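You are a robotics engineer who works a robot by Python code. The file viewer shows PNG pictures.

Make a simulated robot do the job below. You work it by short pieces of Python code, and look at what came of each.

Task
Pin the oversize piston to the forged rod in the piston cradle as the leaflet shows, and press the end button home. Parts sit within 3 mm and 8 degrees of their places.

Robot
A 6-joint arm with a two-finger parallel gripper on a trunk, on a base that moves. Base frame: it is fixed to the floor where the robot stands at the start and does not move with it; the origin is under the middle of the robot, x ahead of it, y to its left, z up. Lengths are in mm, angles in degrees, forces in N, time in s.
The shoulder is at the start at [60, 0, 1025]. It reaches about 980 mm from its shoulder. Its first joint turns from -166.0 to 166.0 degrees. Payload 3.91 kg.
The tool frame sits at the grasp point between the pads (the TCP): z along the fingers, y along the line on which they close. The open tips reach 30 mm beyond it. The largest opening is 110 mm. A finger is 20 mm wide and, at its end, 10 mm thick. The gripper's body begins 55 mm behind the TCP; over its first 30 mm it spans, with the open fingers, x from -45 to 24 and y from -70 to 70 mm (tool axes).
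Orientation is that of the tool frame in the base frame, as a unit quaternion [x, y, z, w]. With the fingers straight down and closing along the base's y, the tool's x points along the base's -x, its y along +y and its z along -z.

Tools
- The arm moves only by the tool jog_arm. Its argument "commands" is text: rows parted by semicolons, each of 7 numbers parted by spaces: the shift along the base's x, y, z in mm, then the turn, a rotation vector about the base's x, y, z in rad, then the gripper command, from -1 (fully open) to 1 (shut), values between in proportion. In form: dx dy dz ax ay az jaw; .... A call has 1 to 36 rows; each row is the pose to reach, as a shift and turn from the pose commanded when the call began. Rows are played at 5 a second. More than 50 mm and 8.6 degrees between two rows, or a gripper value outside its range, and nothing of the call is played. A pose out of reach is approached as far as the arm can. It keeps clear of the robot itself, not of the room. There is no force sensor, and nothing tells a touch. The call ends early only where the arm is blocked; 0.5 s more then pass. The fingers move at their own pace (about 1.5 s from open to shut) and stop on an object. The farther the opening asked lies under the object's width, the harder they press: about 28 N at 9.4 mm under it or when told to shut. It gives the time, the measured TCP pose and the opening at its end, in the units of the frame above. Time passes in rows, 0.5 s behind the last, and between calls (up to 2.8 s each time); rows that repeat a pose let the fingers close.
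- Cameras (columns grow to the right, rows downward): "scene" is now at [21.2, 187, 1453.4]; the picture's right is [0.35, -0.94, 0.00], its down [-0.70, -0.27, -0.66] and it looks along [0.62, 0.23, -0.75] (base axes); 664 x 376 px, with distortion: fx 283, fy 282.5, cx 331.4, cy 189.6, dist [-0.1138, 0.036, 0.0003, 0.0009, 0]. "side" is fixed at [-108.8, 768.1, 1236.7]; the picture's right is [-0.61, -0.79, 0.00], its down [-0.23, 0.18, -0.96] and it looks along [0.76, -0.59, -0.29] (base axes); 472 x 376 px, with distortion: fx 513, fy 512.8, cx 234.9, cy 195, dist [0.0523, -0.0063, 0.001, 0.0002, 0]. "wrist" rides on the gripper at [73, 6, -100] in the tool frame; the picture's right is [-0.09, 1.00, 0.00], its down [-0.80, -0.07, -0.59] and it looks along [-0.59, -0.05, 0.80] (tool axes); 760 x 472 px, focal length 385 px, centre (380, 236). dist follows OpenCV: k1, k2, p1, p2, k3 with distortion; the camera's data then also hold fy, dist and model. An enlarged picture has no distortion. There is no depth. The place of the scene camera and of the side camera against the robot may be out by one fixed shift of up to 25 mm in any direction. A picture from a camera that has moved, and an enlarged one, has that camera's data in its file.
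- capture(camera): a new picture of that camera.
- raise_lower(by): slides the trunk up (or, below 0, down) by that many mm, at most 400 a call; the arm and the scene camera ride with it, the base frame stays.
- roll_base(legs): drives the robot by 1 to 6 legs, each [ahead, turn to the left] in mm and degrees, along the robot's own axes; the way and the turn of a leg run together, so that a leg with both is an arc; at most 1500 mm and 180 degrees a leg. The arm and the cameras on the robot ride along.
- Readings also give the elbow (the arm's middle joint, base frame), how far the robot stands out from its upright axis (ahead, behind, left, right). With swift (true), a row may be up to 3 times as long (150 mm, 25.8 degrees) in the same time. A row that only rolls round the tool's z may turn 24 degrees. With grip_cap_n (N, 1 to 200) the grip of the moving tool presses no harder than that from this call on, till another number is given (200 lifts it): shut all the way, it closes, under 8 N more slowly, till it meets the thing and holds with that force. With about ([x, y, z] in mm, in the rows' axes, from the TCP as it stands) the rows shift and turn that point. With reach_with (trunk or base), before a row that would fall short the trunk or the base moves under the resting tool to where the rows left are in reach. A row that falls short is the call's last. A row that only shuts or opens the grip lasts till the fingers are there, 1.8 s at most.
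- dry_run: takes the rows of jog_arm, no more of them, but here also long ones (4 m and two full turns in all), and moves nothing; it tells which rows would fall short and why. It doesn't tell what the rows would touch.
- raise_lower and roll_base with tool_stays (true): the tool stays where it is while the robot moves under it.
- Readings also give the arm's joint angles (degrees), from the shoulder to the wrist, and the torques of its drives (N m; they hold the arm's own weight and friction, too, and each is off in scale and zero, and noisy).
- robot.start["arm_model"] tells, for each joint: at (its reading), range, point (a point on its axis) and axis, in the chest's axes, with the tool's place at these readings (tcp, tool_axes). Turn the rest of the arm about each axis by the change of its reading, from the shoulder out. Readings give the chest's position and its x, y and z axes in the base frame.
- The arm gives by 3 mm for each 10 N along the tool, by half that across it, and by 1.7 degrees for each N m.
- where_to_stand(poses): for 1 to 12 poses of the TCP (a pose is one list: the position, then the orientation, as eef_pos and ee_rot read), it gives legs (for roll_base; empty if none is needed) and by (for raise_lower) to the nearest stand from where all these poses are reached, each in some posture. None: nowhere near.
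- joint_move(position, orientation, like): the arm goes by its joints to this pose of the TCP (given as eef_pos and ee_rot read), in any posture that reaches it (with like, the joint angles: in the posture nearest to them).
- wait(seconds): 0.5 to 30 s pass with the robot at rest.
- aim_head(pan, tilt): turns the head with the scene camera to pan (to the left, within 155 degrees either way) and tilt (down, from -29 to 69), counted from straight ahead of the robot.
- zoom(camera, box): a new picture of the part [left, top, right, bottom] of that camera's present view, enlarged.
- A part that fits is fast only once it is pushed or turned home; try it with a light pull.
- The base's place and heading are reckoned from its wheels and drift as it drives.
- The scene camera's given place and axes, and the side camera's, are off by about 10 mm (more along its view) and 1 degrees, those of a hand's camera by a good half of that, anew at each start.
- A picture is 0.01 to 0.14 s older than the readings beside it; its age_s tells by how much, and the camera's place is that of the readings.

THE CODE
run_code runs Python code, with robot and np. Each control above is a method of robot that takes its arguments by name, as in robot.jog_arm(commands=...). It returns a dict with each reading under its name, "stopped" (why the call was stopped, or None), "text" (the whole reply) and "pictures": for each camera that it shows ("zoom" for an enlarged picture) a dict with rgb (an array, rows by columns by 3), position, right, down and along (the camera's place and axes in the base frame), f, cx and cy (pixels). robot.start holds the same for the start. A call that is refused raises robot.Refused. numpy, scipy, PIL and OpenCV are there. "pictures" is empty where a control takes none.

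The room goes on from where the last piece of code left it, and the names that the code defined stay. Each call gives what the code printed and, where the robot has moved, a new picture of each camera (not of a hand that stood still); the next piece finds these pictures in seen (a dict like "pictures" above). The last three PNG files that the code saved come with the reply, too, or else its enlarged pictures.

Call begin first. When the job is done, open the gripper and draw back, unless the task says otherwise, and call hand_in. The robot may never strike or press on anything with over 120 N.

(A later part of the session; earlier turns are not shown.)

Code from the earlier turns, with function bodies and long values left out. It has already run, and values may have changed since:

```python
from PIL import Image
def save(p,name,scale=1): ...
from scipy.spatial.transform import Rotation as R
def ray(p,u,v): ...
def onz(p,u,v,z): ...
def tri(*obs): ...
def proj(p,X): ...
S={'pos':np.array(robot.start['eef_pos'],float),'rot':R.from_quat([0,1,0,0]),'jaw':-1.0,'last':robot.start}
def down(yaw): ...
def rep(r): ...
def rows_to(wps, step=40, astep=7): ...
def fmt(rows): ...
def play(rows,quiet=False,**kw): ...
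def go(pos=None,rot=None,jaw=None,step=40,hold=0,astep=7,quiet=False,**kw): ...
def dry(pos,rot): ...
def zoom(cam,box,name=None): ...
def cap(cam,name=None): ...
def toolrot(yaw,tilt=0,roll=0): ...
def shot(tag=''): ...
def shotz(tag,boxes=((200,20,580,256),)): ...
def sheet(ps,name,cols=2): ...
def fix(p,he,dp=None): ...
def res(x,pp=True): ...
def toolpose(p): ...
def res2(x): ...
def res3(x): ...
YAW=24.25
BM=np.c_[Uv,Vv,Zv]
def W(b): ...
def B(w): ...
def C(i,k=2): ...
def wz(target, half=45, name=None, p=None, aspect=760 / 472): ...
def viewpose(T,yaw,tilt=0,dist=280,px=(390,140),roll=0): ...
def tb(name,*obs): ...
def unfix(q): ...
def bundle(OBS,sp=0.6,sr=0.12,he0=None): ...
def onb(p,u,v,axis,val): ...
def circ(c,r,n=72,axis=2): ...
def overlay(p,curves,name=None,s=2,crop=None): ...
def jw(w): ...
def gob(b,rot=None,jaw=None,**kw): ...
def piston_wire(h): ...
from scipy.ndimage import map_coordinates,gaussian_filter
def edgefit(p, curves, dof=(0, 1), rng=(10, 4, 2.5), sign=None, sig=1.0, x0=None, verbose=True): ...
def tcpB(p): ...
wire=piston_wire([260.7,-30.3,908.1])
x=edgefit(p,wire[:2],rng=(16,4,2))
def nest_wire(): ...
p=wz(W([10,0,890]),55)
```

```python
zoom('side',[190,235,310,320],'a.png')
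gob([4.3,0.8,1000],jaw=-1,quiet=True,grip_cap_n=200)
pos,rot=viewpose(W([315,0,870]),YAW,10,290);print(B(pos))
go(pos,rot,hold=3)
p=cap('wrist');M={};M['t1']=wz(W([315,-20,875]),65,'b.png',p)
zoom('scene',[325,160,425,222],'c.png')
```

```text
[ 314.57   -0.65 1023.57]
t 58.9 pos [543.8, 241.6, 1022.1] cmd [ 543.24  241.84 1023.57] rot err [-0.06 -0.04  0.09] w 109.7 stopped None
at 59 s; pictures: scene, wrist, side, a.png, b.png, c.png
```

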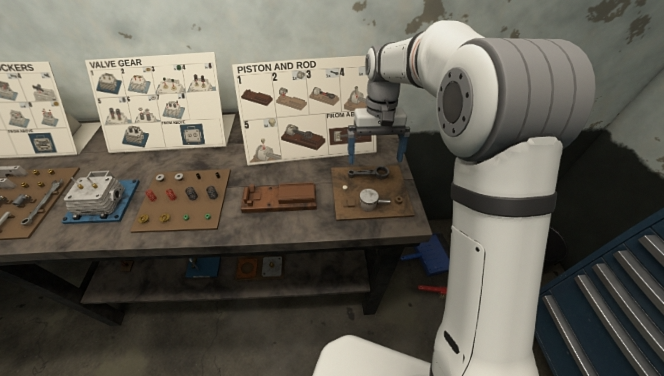

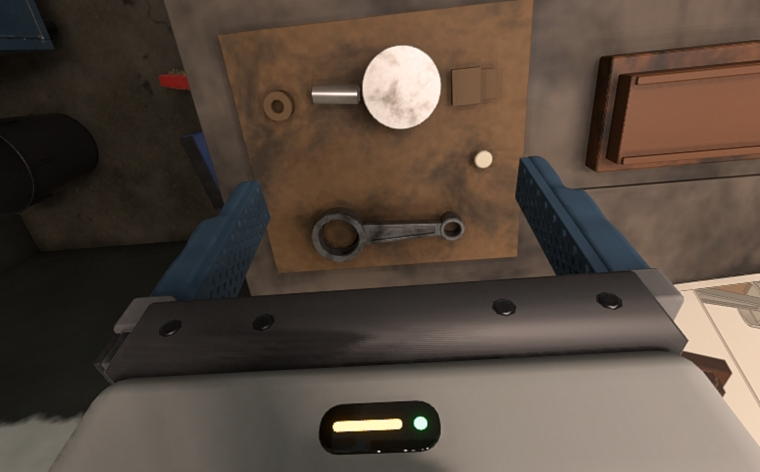

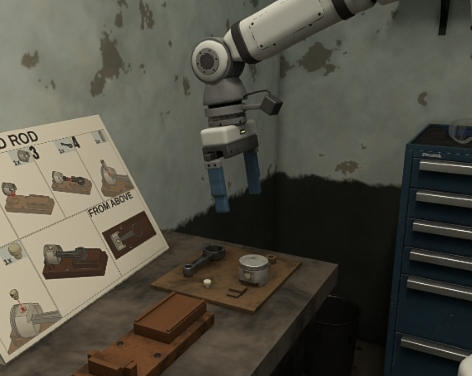

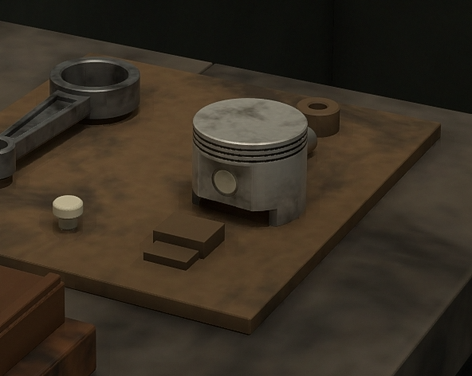

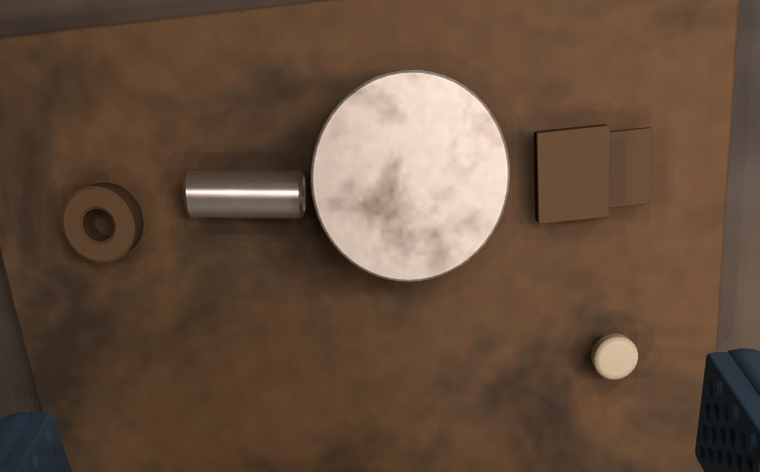

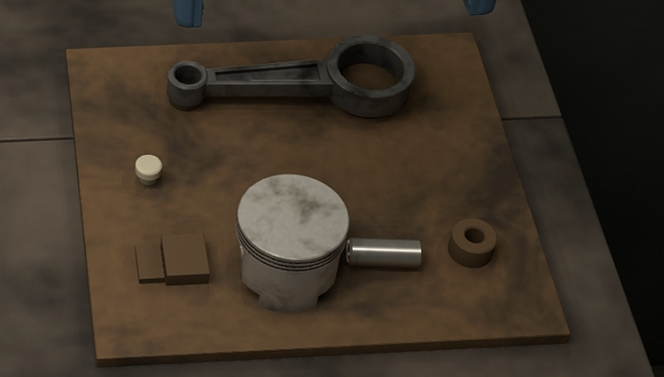

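```python
TP=W([320,-30,875])
pos,rot=viewpose(TP,YAW,-25,250);pos[2]=max(pos[2],985)
go(pos,rot,hold=3);M['t2']=wz(W([325,-30,875]),42,'a.png')
pos,rot=viewpose(TP,YAW+90,-35,250);pos[2]=max(pos[2],975);print(B(pos))
go(S['pos']+[0,0,20],toolrot(YAW+45,-20),quiet=True)
go(pos+[0,0,20],rot,quiet=True);go(pos,rot,hold=3);M['t3']=wz(W([325,-30,875]),42,'b.png')
```

```text
t 60.6 pos [465.2, 200.6, 985.7] cmd [464.95 200.03 985.  ] rot err [ 0.07 -0.04  0.02] w 109.7 stopped None
[395.37 -29.46 975.  ]
t 65.2 pos [549.4, 156.5, 973.5] cmd [550.15 156.33 975.  ] rot err [0.03 0.04 0.08] w 109.7 stopped None
at 65 s; pictures: scene, wrist, side, a.png, b.png
```

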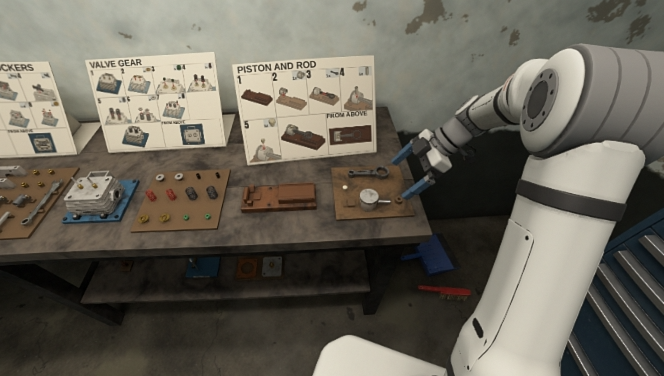

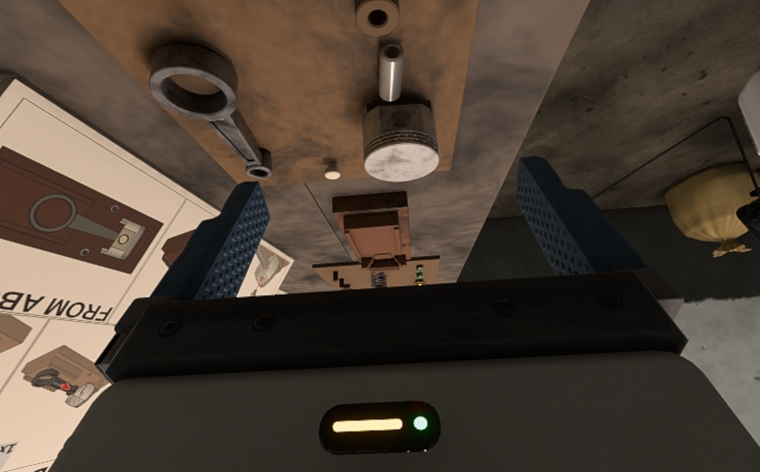

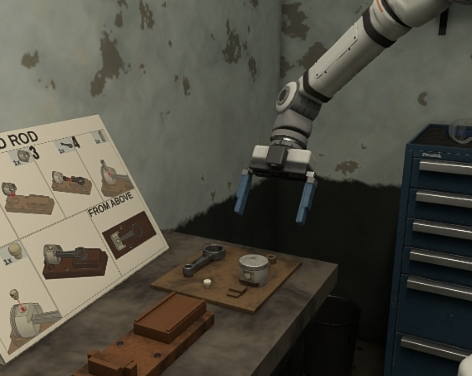

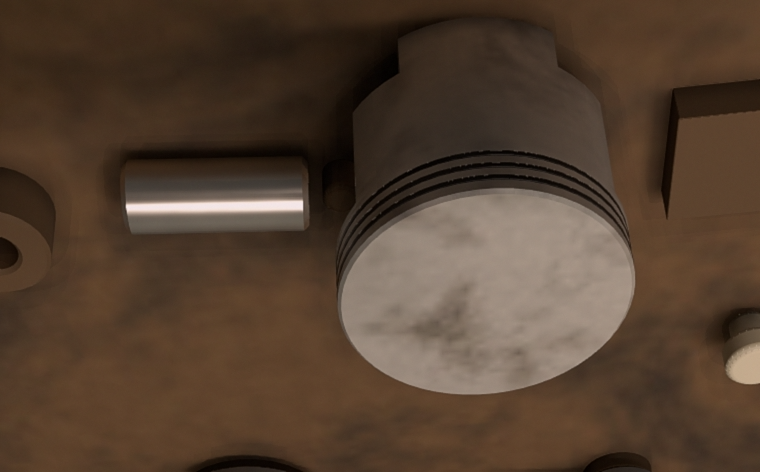

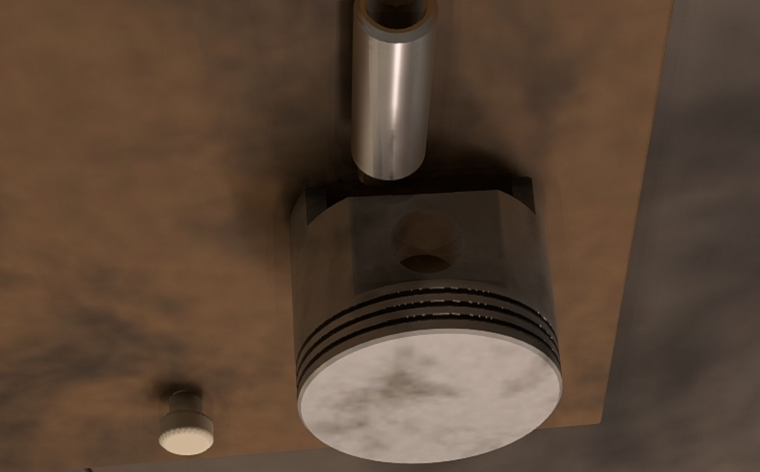

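```python
c=tb('crown',(M['t1'],411,175.5),(M['t2'],486.5,290),(M['t3'],430,394.5))
ims=[]
for k in('t1','t2','t3'):
    x=edgefit(M[k],[circ(c,24.2)],dof=(0,1),rng=(8,3,2))
    ims.append(overlay(M[k],[circ(c+x,24.2),circ(c+x-[0,0,.8],25),circ(c+x-[0,0,39.5],25),circ([330,-30,858.5],4)],s=1))
sheet(ims,'a.png')
print('button check',tb('btn',(M['t1'],616,357.5),(M['t3'],187,441)))
p=M['t3']
for uv in((349,197),(501,189)):print('flat low',onb(p,*uv,2,c[2]-30.7))
print('hole',onb(p,425.5,241,2,c[2]-20.7))
p=M['t2']
for uv in((399,39),(554,31),(399,73),(557,66)):print('tab',onb(p,*uv,1,c[1]-20.8))
for k,e1,e2 in(('t1',(184,194),(306,194)),('t2',(123,196),(309,193))):
    a=onb(M[k],*e1,2,865);b=onb(M[k],*e2,2,865);print('pin',a,b,np.degrees(np.arctan2(*(a-b)[[1,0]])))
print(onb(M['t3'],396,6,2,865),onb(M['t3'],388.5,152,2,865))
p=M['t1']
for uv in((535,132),(608,125),(609,217),(538,223)):print('stand',onb(p,*uv,2,866.8))
for uv in((652,128),(651,205)):print('stand low',onb(p,*uv,2,862.5))
im=M['t2']['rgb'][120:260,270:420].astype(float);Image.fromarray(np.clip(im*4,0,255).astype(np.uint8)).resize((750,700),Image.BICUBIC).save('b.png')
im=M['t3']['rgb'][120:320,270:570].astype(float);Image.fromarray(np.clip(im*3,0,255).astype(np.uint8)).resize((900,600),Image.BICUBIC).save('c.png')
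```

```text
crown [306.42 -36.89 896.9 ] [0.89 1.18 0.46]
shift [-0.26  1.26  0.  ] median resid px 0.75
shift [ 1.43 -1.52  0.  ] median resid px 0.9
shift [1.94 0.4  0.  ] median resid px 0.78
btn [249.13  20.79 871.93] [0.26 0.26]
button check [249.13  20.79 871.93]
flat low [324.93 -24.78 866.2 ]
flat low [322.96 -52.24 866.2 ]
hole [323.73 -37.91 876.2 ]
tab [318.76 -57.69 858.76]
tab [293.27 -57.69 860.84]
tab [319.12 -57.69 866.95]
tab [293.6  -57.69 869.2 ]
pin [369.27 -35.11 865.  ] [334.87 -31.82 865.  ] -5.460517976774192
pin [370.84 -35.66 865.  ] [337.45 -31.98 865.  ] -6.291190853338571
[367.19 -35.8  865.  ] [334.49 -32.62 865.  ]
stand [270.92 -41.82 866.8 ]
stand [251.41 -41.66 866.8 ]
stand [250.75 -17.86 866.8 ]
stand [270.48 -18.12 866.8 ]
stand low [238.63 -39.46 862.5 ]
stand low [238.2  -19.36 862.5 ]
at 65 s; pictures: a.png, b.png, c.png
```

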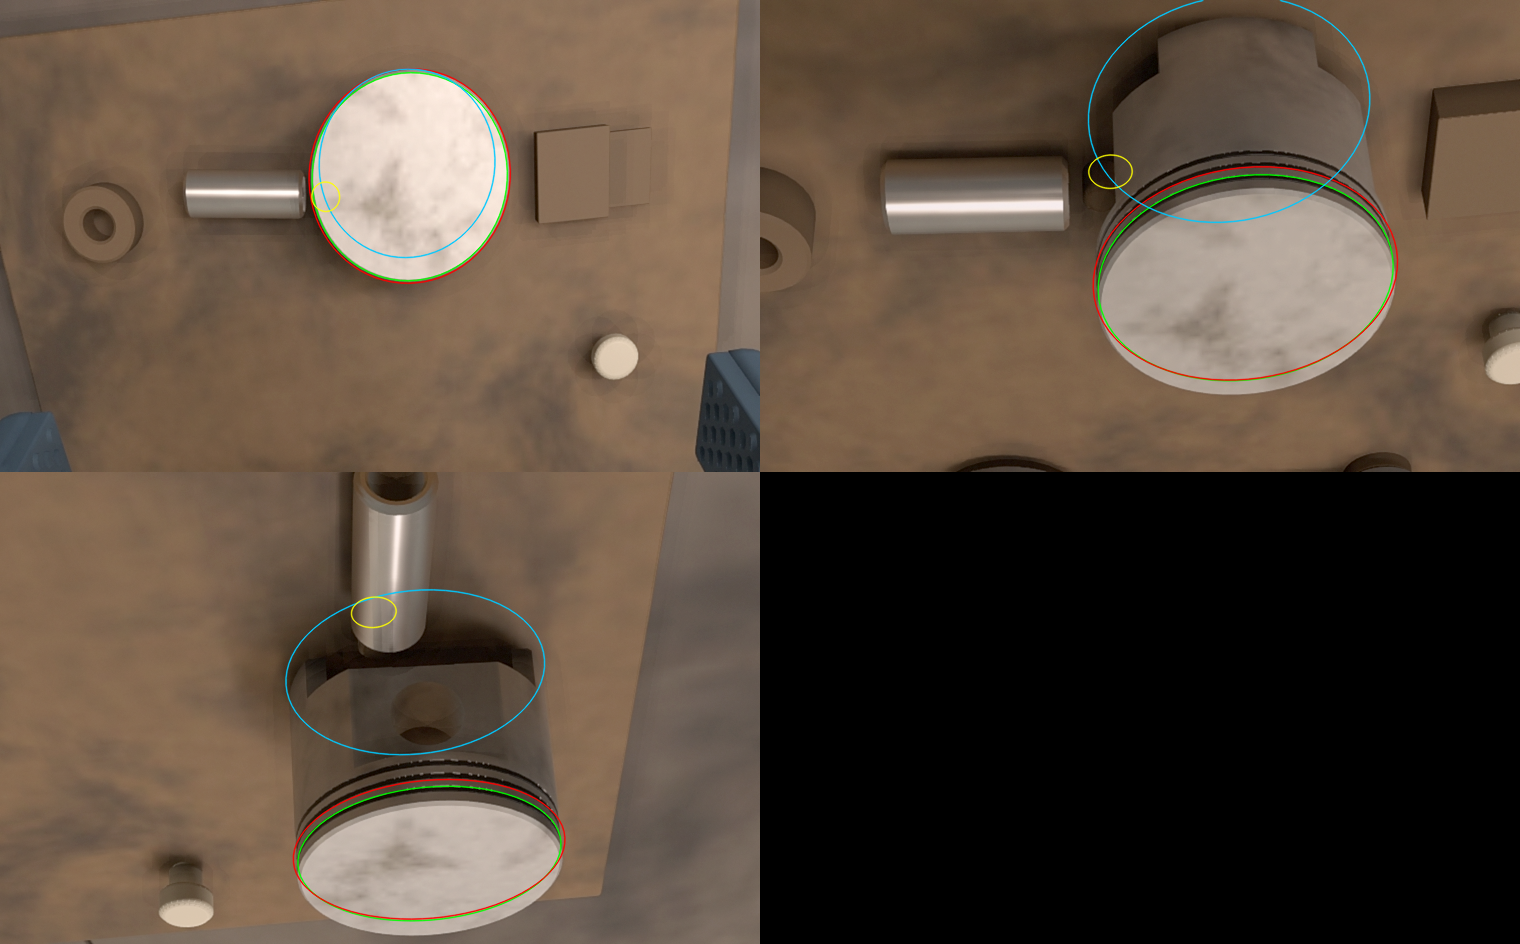

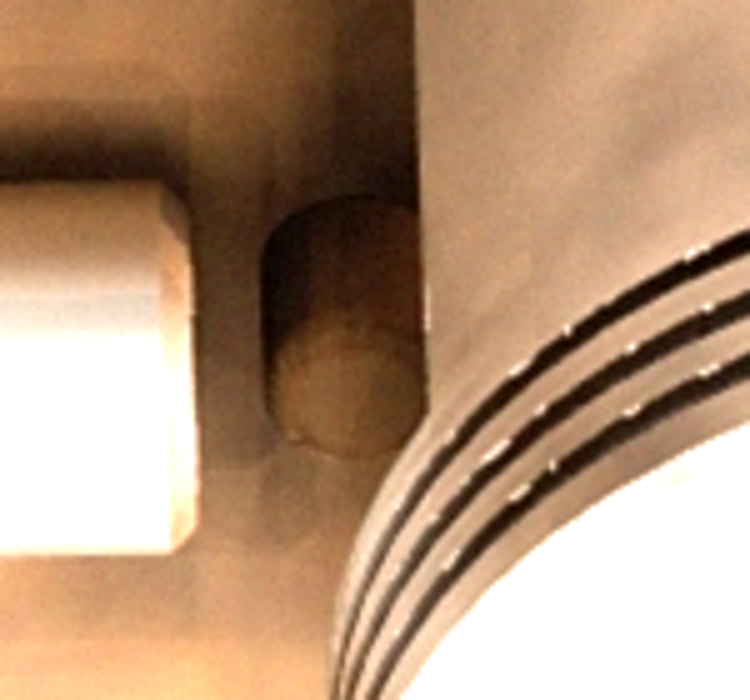

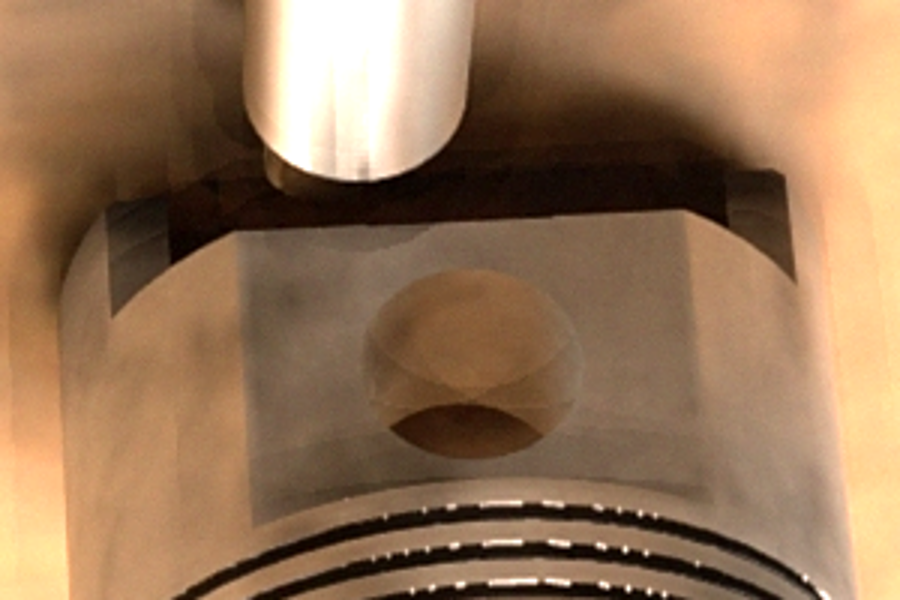

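```python
for k in('t1','t2','t3'):
    x=edgefit(M[k],[circ([306.3,-36.3,898.4],24.2)],dof=(0,1),rng=(5,2,1.5))
PY=-4.3
Rpick=toolrot(YAW+90+PY,-45);Rplace=toolrot(YAW+90,45)
cross=np.array([306.2,-36.3,879.5])
def tz(rot): return rot.as_matrix()[:,2]@BM
pick=cross-13*tz(Rpick);print(pick)
place=np.array([-1.5,0,894.9])-13*tz(Rplace);print(place)
rows=[(W(pick+[0,0,50]),Rpick,-1),(W(pick),Rpick,-1),(W(pick+[0,0,30]),Rpick,-1),(W(pick+[-10,0,35]),toolrot(YAW+90,0),-1),(W(pick+[-20,0,40]),Rplace,-1),(W(place+[0,0,40]),Rplace,-1),(W(place),Rplace,-1)]
print(robot.dry_run(commands=fmt(rows))['text'])
gob(pick+[0,0,55],Rpick,jw(72),hold=3,step=25)
print(S['last']['joint angles'])
```

```text
shift [-0.16  0.49  0.  ] median resid px 0.48
shift [ 1.27 -0.47  0.  ] median resid px 1.34
shift [ 0.14 -0.21  0.  ] median resid px 1.57
[315.37 -36.99 888.69]
[-10.69  -0.   904.09]
every row is in reach
t 66.8 B meas [313.52 -39.59 943.9 ] cmd [315.37 -36.99 943.69] roterr(B) [ 0.23 -0.18 -0.15] w 71.8 stop None
[-10.3, 31.0, 0.0, 108.9, 51.9, 62.1, -134.4]
at 67 s; pictures: scene, wrist, side
```

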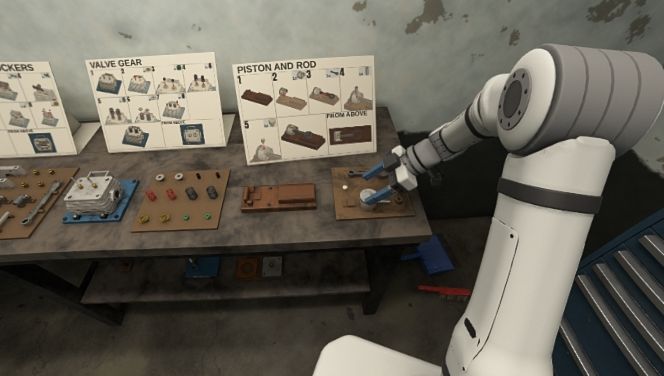

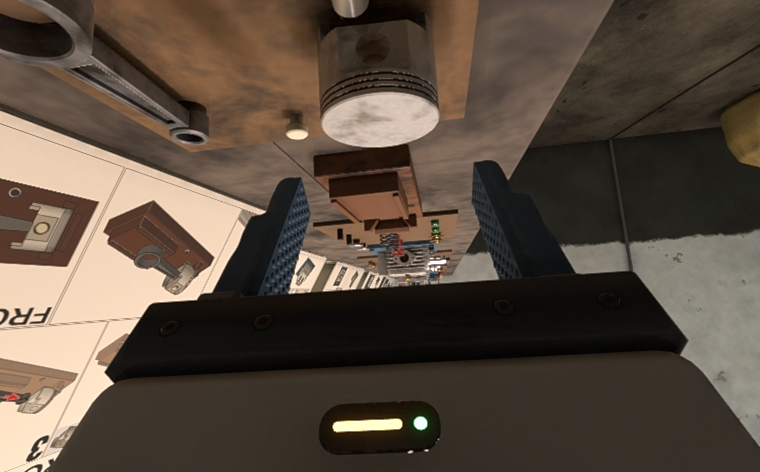

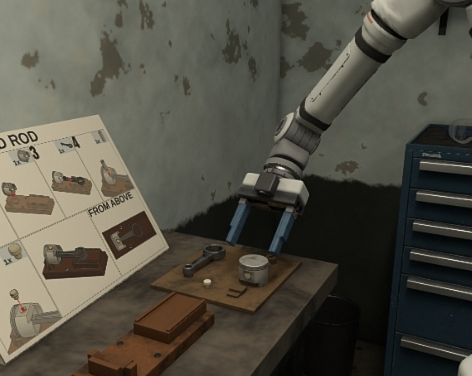

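```python
def pw(t,Rp):
    L=[circ([0,0,20.7],6.7),np.array([[-10.3,-13.4,20.7],[10,-13.4,20.7],[10,13.4,20.7],[-10.3,13.4,20.7],[-10.3,-13.4,20.7]]),circ([-20.6,0,0],24.2,axis=0),circ([19,0,0],25,axis=0)]
    return [np.asarray(t)+Rp.apply(c) for c in L]
Rst=R.from_euler('z',PY,degrees=True)*R.from_euler('y',90,degrees=True)
print(Rst.apply([[-1,0,0],[0,0,1]]))
tst=np.array([306.3,-36.3,877.8])
gob(pick+[0.8,1.5,18],hold=3,step=15)
p=wz(W([310,-36,880]),36)
w=pw(tst,Rst)
x=edgefit(p,w[:3],dof=(1,2),rng=(14,5,2));print('tcp by picture',tcpB(p)-x,'by reading',tcpB(p))
overlay(p,[c+x for c in w],'a.png')
zoom('side',[200,200,340,312],'b.png')
```

```text
[[-0.    0.    1.  ]
 [ 1.   -0.07  0.  ]]
t 68.1 B meas [314.81 -36.99 905.9 ] cmd [316.17 -35.49 906.69] roterr(B) [ 0.18 -0.21 -0.03] w 71.8 stop None
shift [ 0.   -0.76 -0.97] median resid px 0.82
tcp by picture [316.03 -36.57 906.47] by reading [316.03 -37.33 905.51]
at 68 s; pictures: scene, wrist, side, a.png, b.png
```

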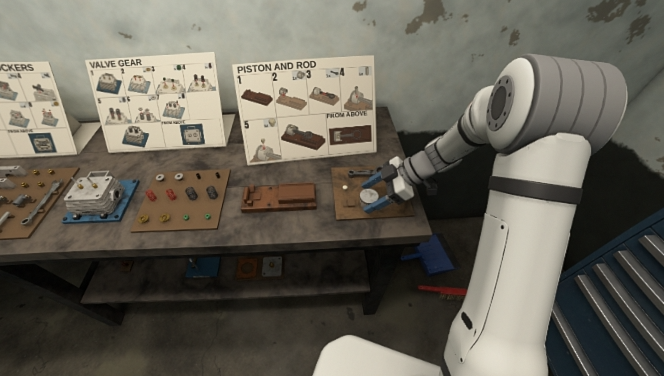

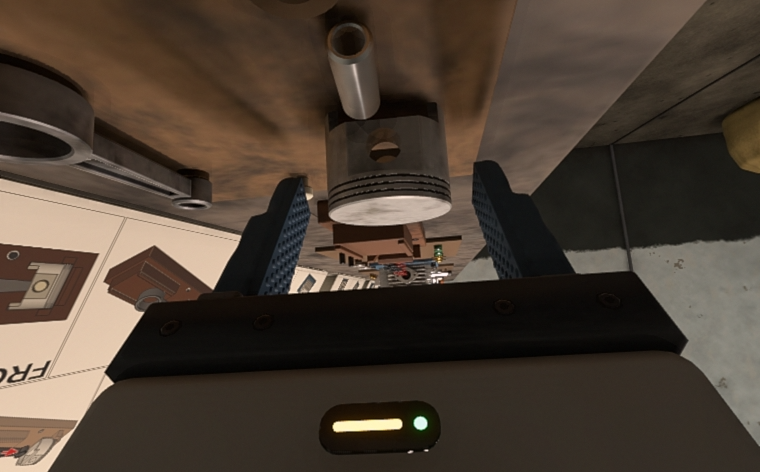

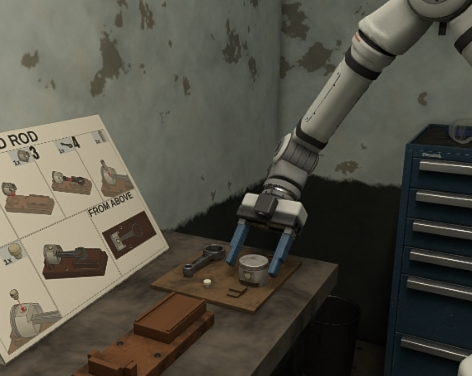

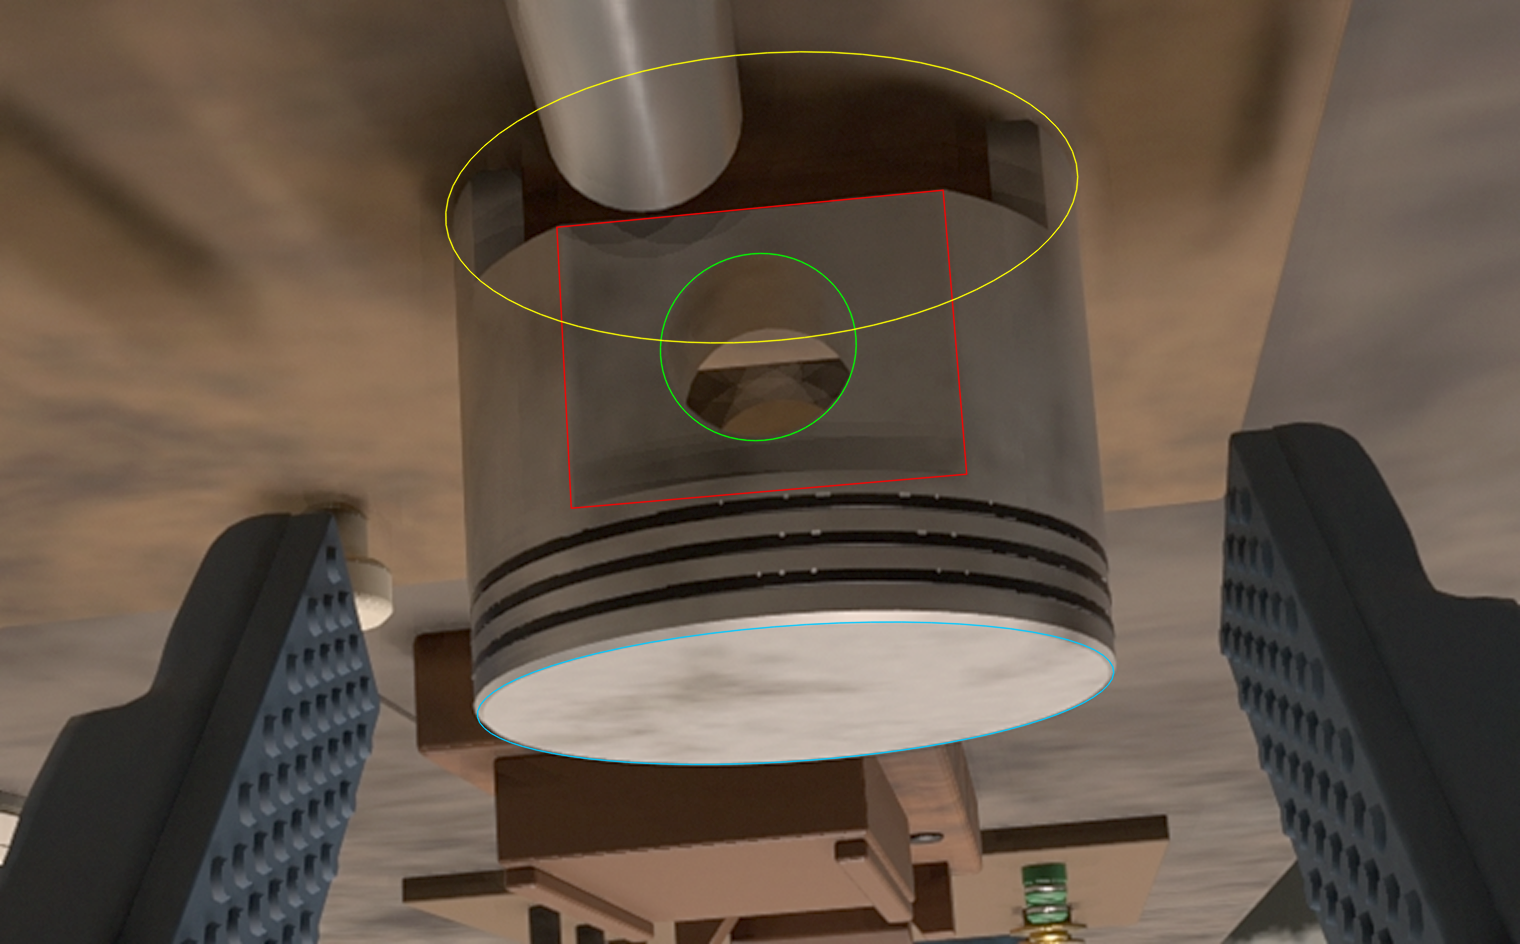

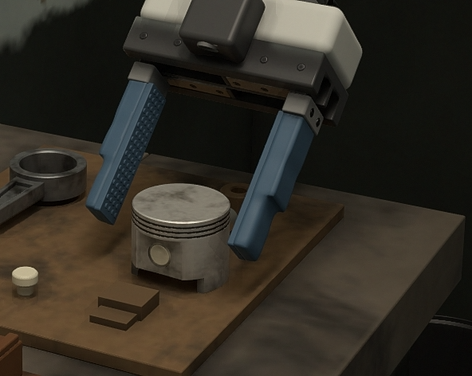

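```python
gob(pick+[0.6,1.1,0.3],hold=2,step=8)
go(jaw=jw(56),hold=2,quiet=True)
gob(B(S['pos']),jaw=1,hold=6,grip_cap_n=200)
def pose_fit(p,t,Rp,idx=(0,1,2),dof=(1,2),**kw):
    w=pw(t,Rp);x=edgefit(p,[w[i] for i in idx],dof=dof,rng=(14,5,2),**kw);return x,[c+x for c in w]
p=wz(W([310,-36,880]),36)
x,w=pose_fit(p,tst,Rst);print('tcp by picture',tcpB(p)-x,'by reading',tcpB(p))
overlay(p,w,'a.png');g0=cap('wrist')
zoom('side',[200,220,320,316],'b.png');print(S['last']['joint torques'])
```

```text
t 69.2 B meas [315.9  -35.29 887.7 ] cmd [315.97 -35.89 888.99] roterr(B) [ 0.07 -0.03  0.02] w 71.8 stop None
t 72.4 B meas [315.92 -37.93 888.2 ] cmd [315.97 -35.89 888.99] roterr(B) [ 0.07 -0.03  0.02] w 49.8 stop None
shift [ 0.    0.27 -1.11] median resid px 0.83
tcp by picture [316.19 -36.99 890.1 ] by reading [316.19 -36.72 889.  ]
[0.1, -19.02, 1.01, -6.87, 0.31, 0.31, -0.04]
at 72 s; pictures: scene, wrist, side, a.png, b.png
```

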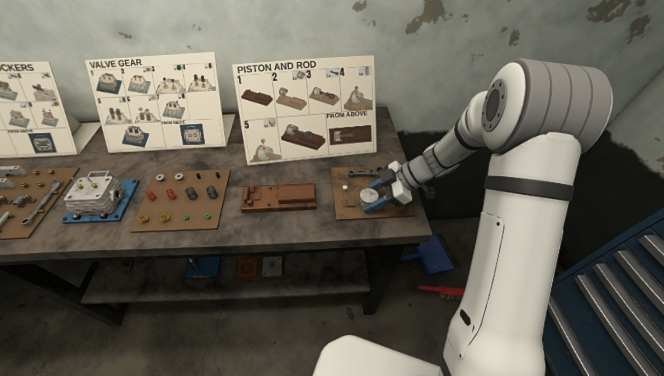

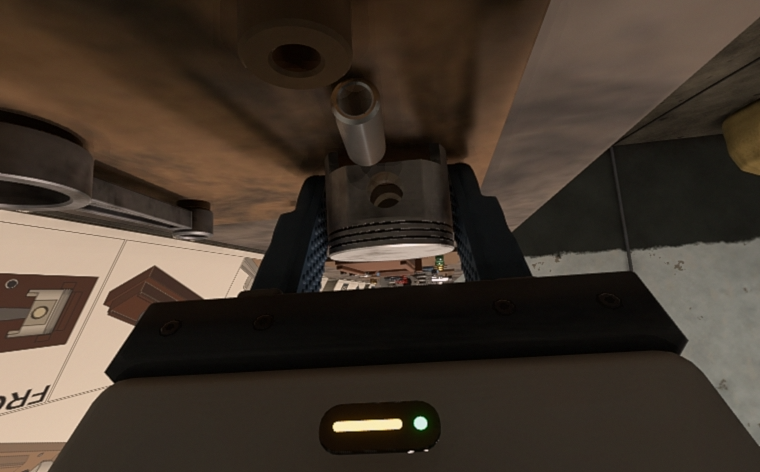

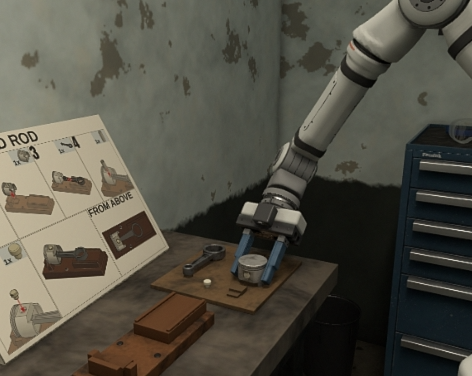

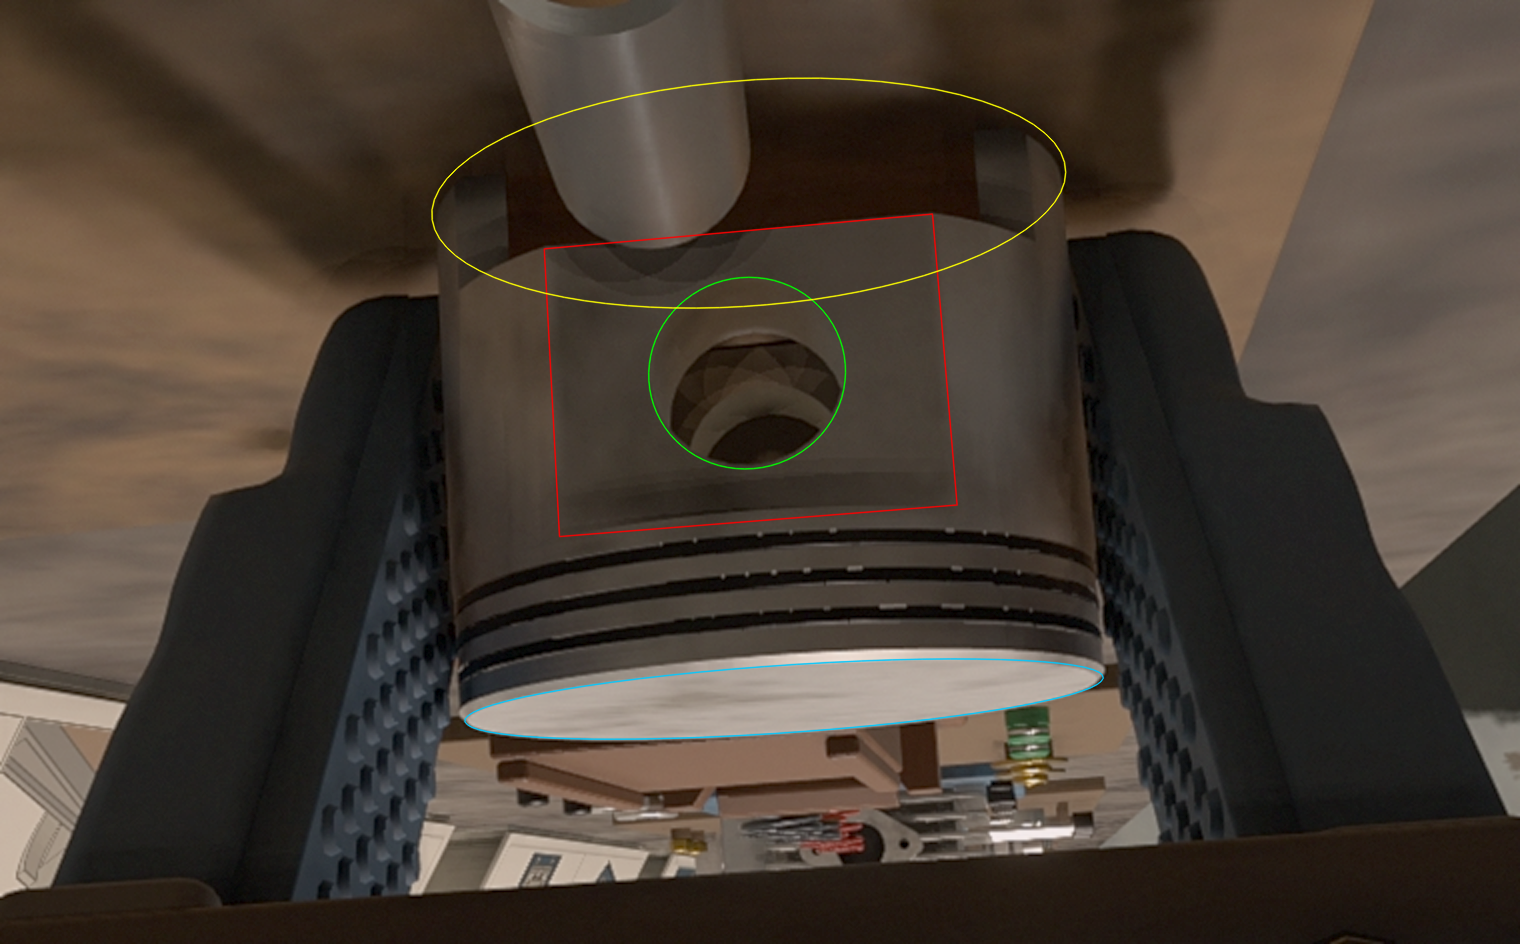

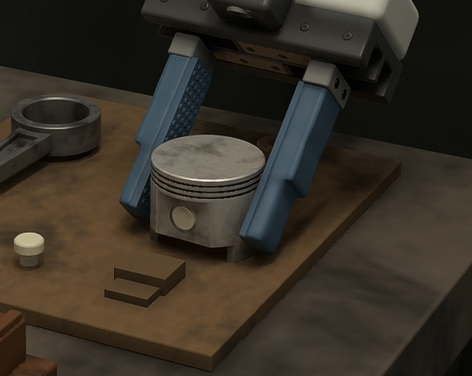

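```python
BOXH=[290,140,490,290]
def inhand(): return zoom('wrist',BOXH)
h0=inhand()
b=B(S['pos'])
gob(b+[0,0,4],step=1.5,hold=3)
h1=inhand();print(S['last']['joint torques'])
r=robot.wait(seconds=3);print(r['grip_width'])
h2=inhand()
br=lambda p:(255*(p['rgb']/255.)**0.6).astype(np.uint8)
sheet([br(h0),br(h1),br(h2),np.clip(np.abs(h2['rgb'].astype(int)-h1['rgb'])*8,0,255).astype(np.uint8)],'a.png')
zoom('side',[200,220,320,316],'b.png')
```

```text
t 73.7 B meas [316.03 -35.24 891.  ] cmd [315.97 -35.89 892.99] roterr(B) [ 0.07 -0.03  0.02] w 49.8 stop None
[0.02, -19.5, 1.0, -7.25, 0.39, 0.5, -0.05]
49.8
at 77 s; pictures: scene, wrist, side, a.png, b.png
```

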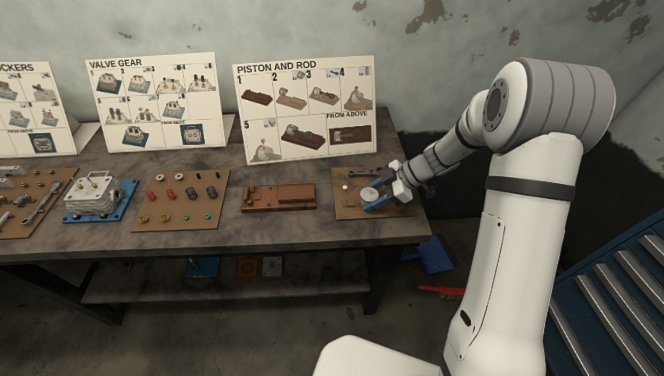

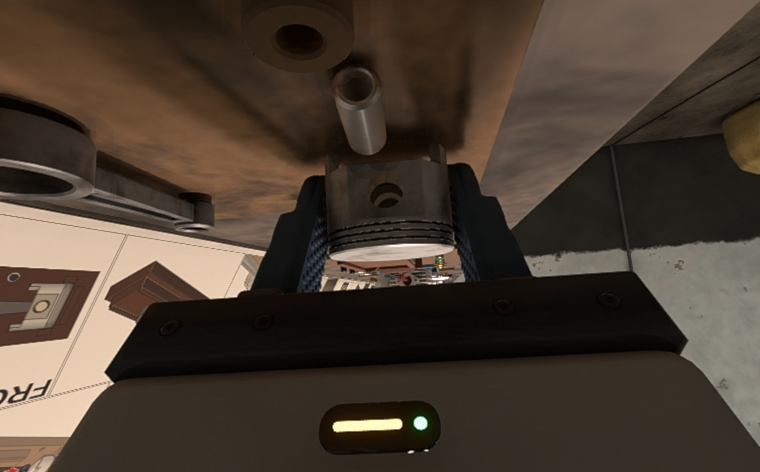

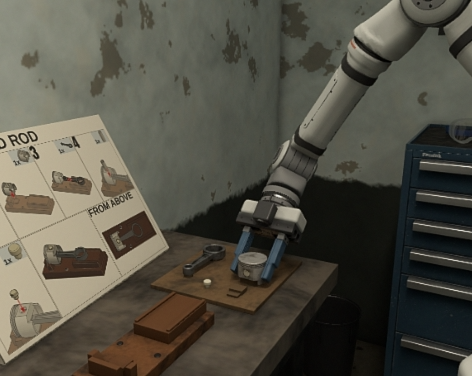

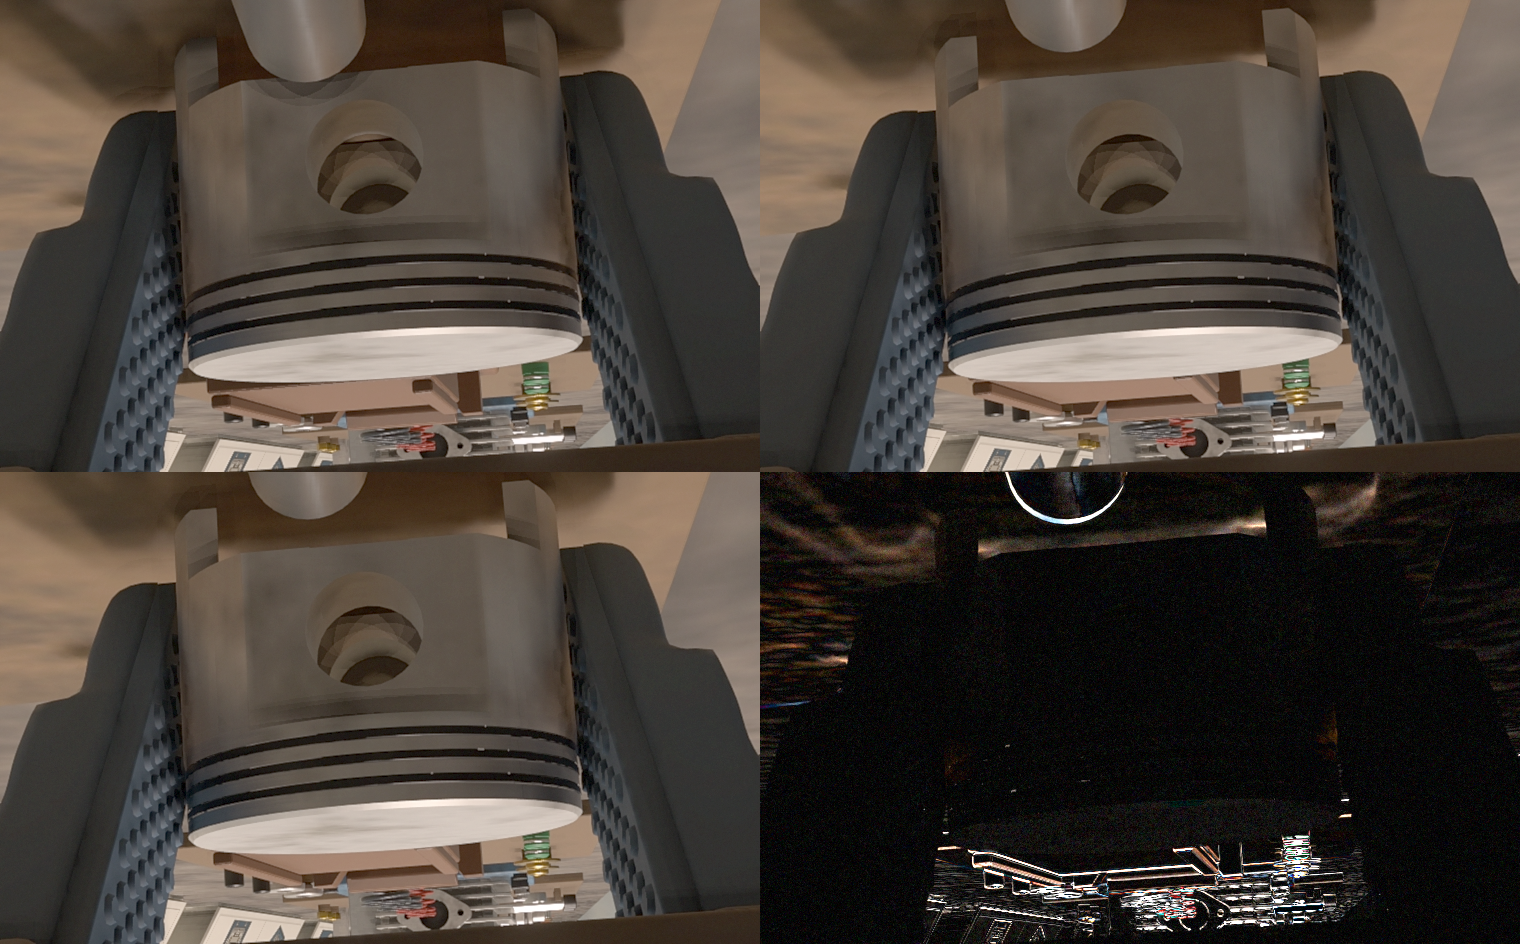

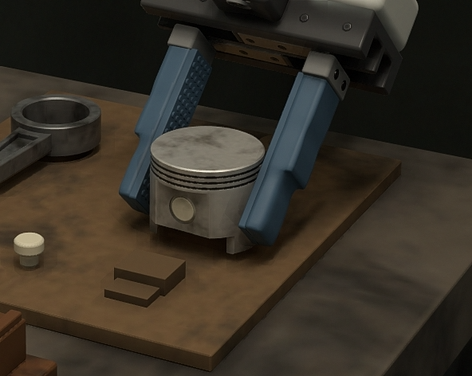

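```python
# piston origin in the tool frame
Rt=Rpick.as_matrix();off=Rt.T@BM@(tst-np.array([316.0,-37.0,889.6]));print(off)
def turn_about(cB,rot,off,n,jaw=None):
    # move so the tool-frame point off goes on a straight line to cB while turning
    jaw=S['jaw'] if jaw is None else jaw
    c0=S['pos']+S['rot'].apply(off);c1=W(cB);rv=(rot*S['rot'].inv()).as_rotvec();rows=[]
    for i in range(1,n+1):
        s=i/n;s=0.5*s+0.5*(3*s*s-2*s**3)
        ri=R.from_rotvec(rv*s)*S['rot'];rows.append((c0+(c1-c0)*s-ri.apply(off),ri,jaw))
    return play(rows+[rows[-1]]*2)
def cur(off): return B(S['pos']+S['rot'].apply(off))
c=cur(off);print(c)
turn_about([c[0]-2,c[1],908],Rpick,off,7)
h3=inhand()
if S['last']['grip_width']>48:
    turn_about([275,-32,910],toolrot(YAW+90,0),off,16)
h4=inhand()
sheet([br(h3),br(h4)],'a.png');zoom('side',[180,200,320,312],'b.png')
```

```text
[ 1.47  0.03 15.22]
[306.27 -35.19 881.19]
t 78.6 pos [511.0, 228.4, 918.9] cmd [510.86 227.92 919.8 ] rot err [ 0.01 -0.08  0.02] w 49.8 stopped None
t 82.3 pos [497.6, 265.9, 925.3] cmd [497.83 266.39 925.22] rot err [ 0.25 -0.03 -0.33] w 49.8 stopped None
at 82 s; pictures: scene, wrist, side, a.png, b.png
```

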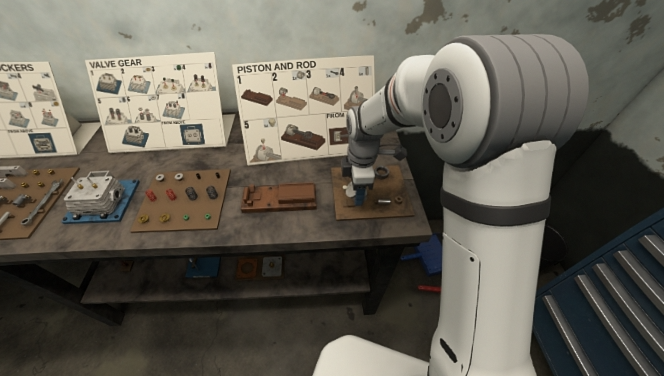

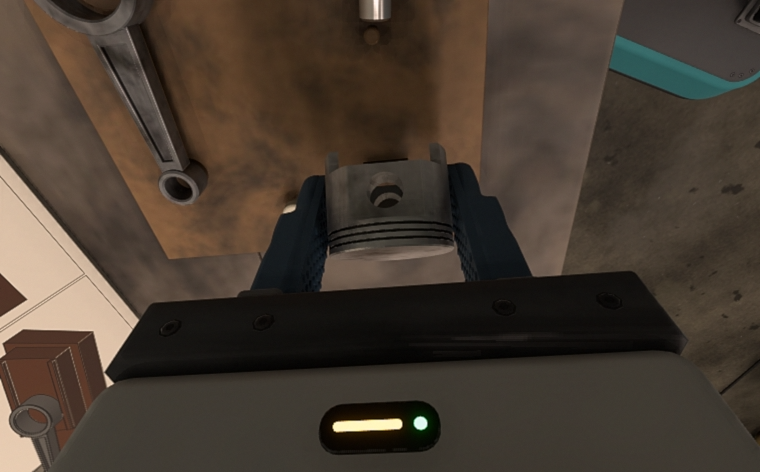

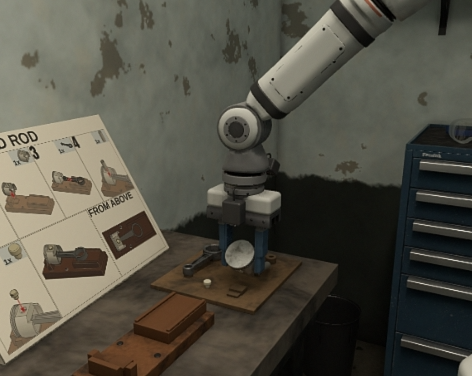

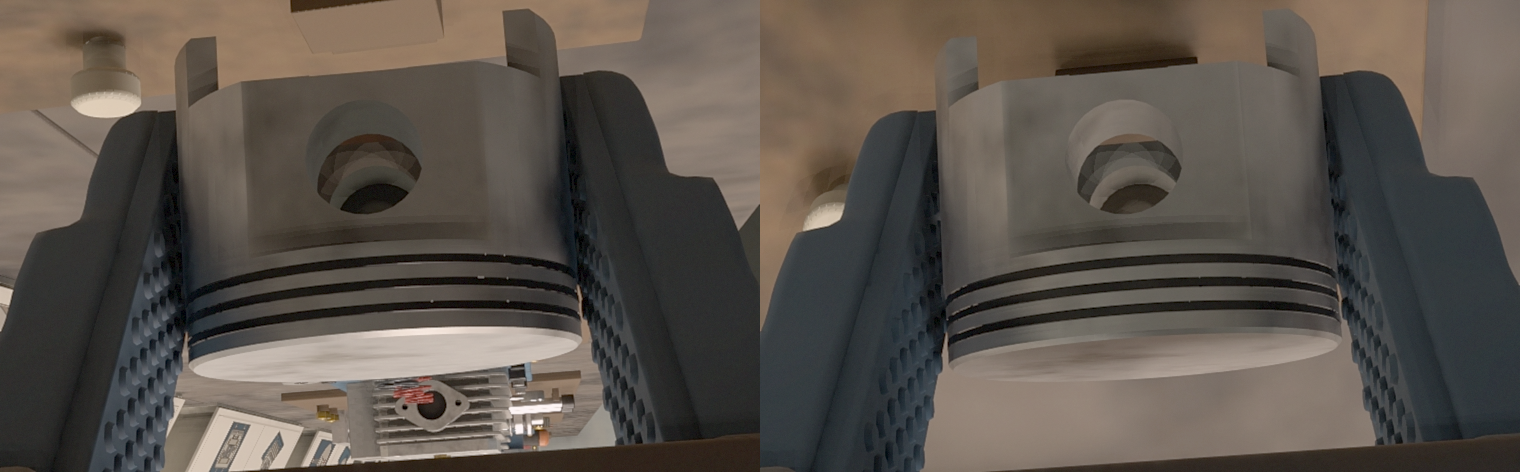

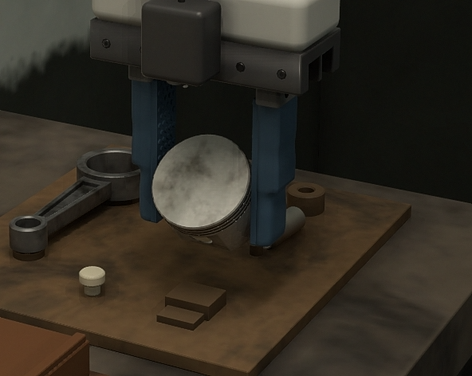

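```python
turn_about([272,-30,915],Rplace,off,16)
h5=inhand();print(S['last']['joint angles'])
if S['last']['grip_width']>48:
    turn_about([240,-15,928],Rplace,off,5)
    turn_about([120,0,928],Rplace,off,10)
if S['last']['grip_width']>48:
    turn_about([1,1,928],Rplace,off,10)
h6=inhand();print(S['last']['joint angles'],B(S['last']['eef_pos']),B(S['pos']))
sheet([br(h5),br(h6)],'a.png');zoom('side',[40,250,198,376],'b.png')
p=wz(W([5,0,890]),60)
overlay(p,nest_wire(),'c.png')
```

```text
t 86.0 pos [495.0, 279.2, 925.0] cmd [494.17 279.37 924.73] rot err [-0.13 -0.11  0.08] w 49.8 stopped None
[-47.7, 38.3, 0.0, 98.9, -43.3, 71.0, -41.2]
t 87.6 pos [494.2, 315.6, 937.8] cmd [494.71 314.71 937.73] rot err [ 0.02  0.04 -0.06] w 49.8 stopped None
t 90.2 pos [457.5, 431.3, 936.6] cmd [459.1  430.28 937.73] rot err [ 0.02  0.04 -0.06] w 49.8 stopped None
t 92.6 pos [411.6, 539.1, 936.8] cmd [411.13 539.19 937.73] rot err [ 0.03 -0.02 -0.21] w 49.8 stopped None
[-66.5, 62.6, 0.0, 47.9, -32.3, 101.6, -44.9] [-10.53   1.42 936.8 ] [-10.8    1.03 937.73]
at 93 s; pictures: scene, wrist, side, a.png, b.png, c.png
```

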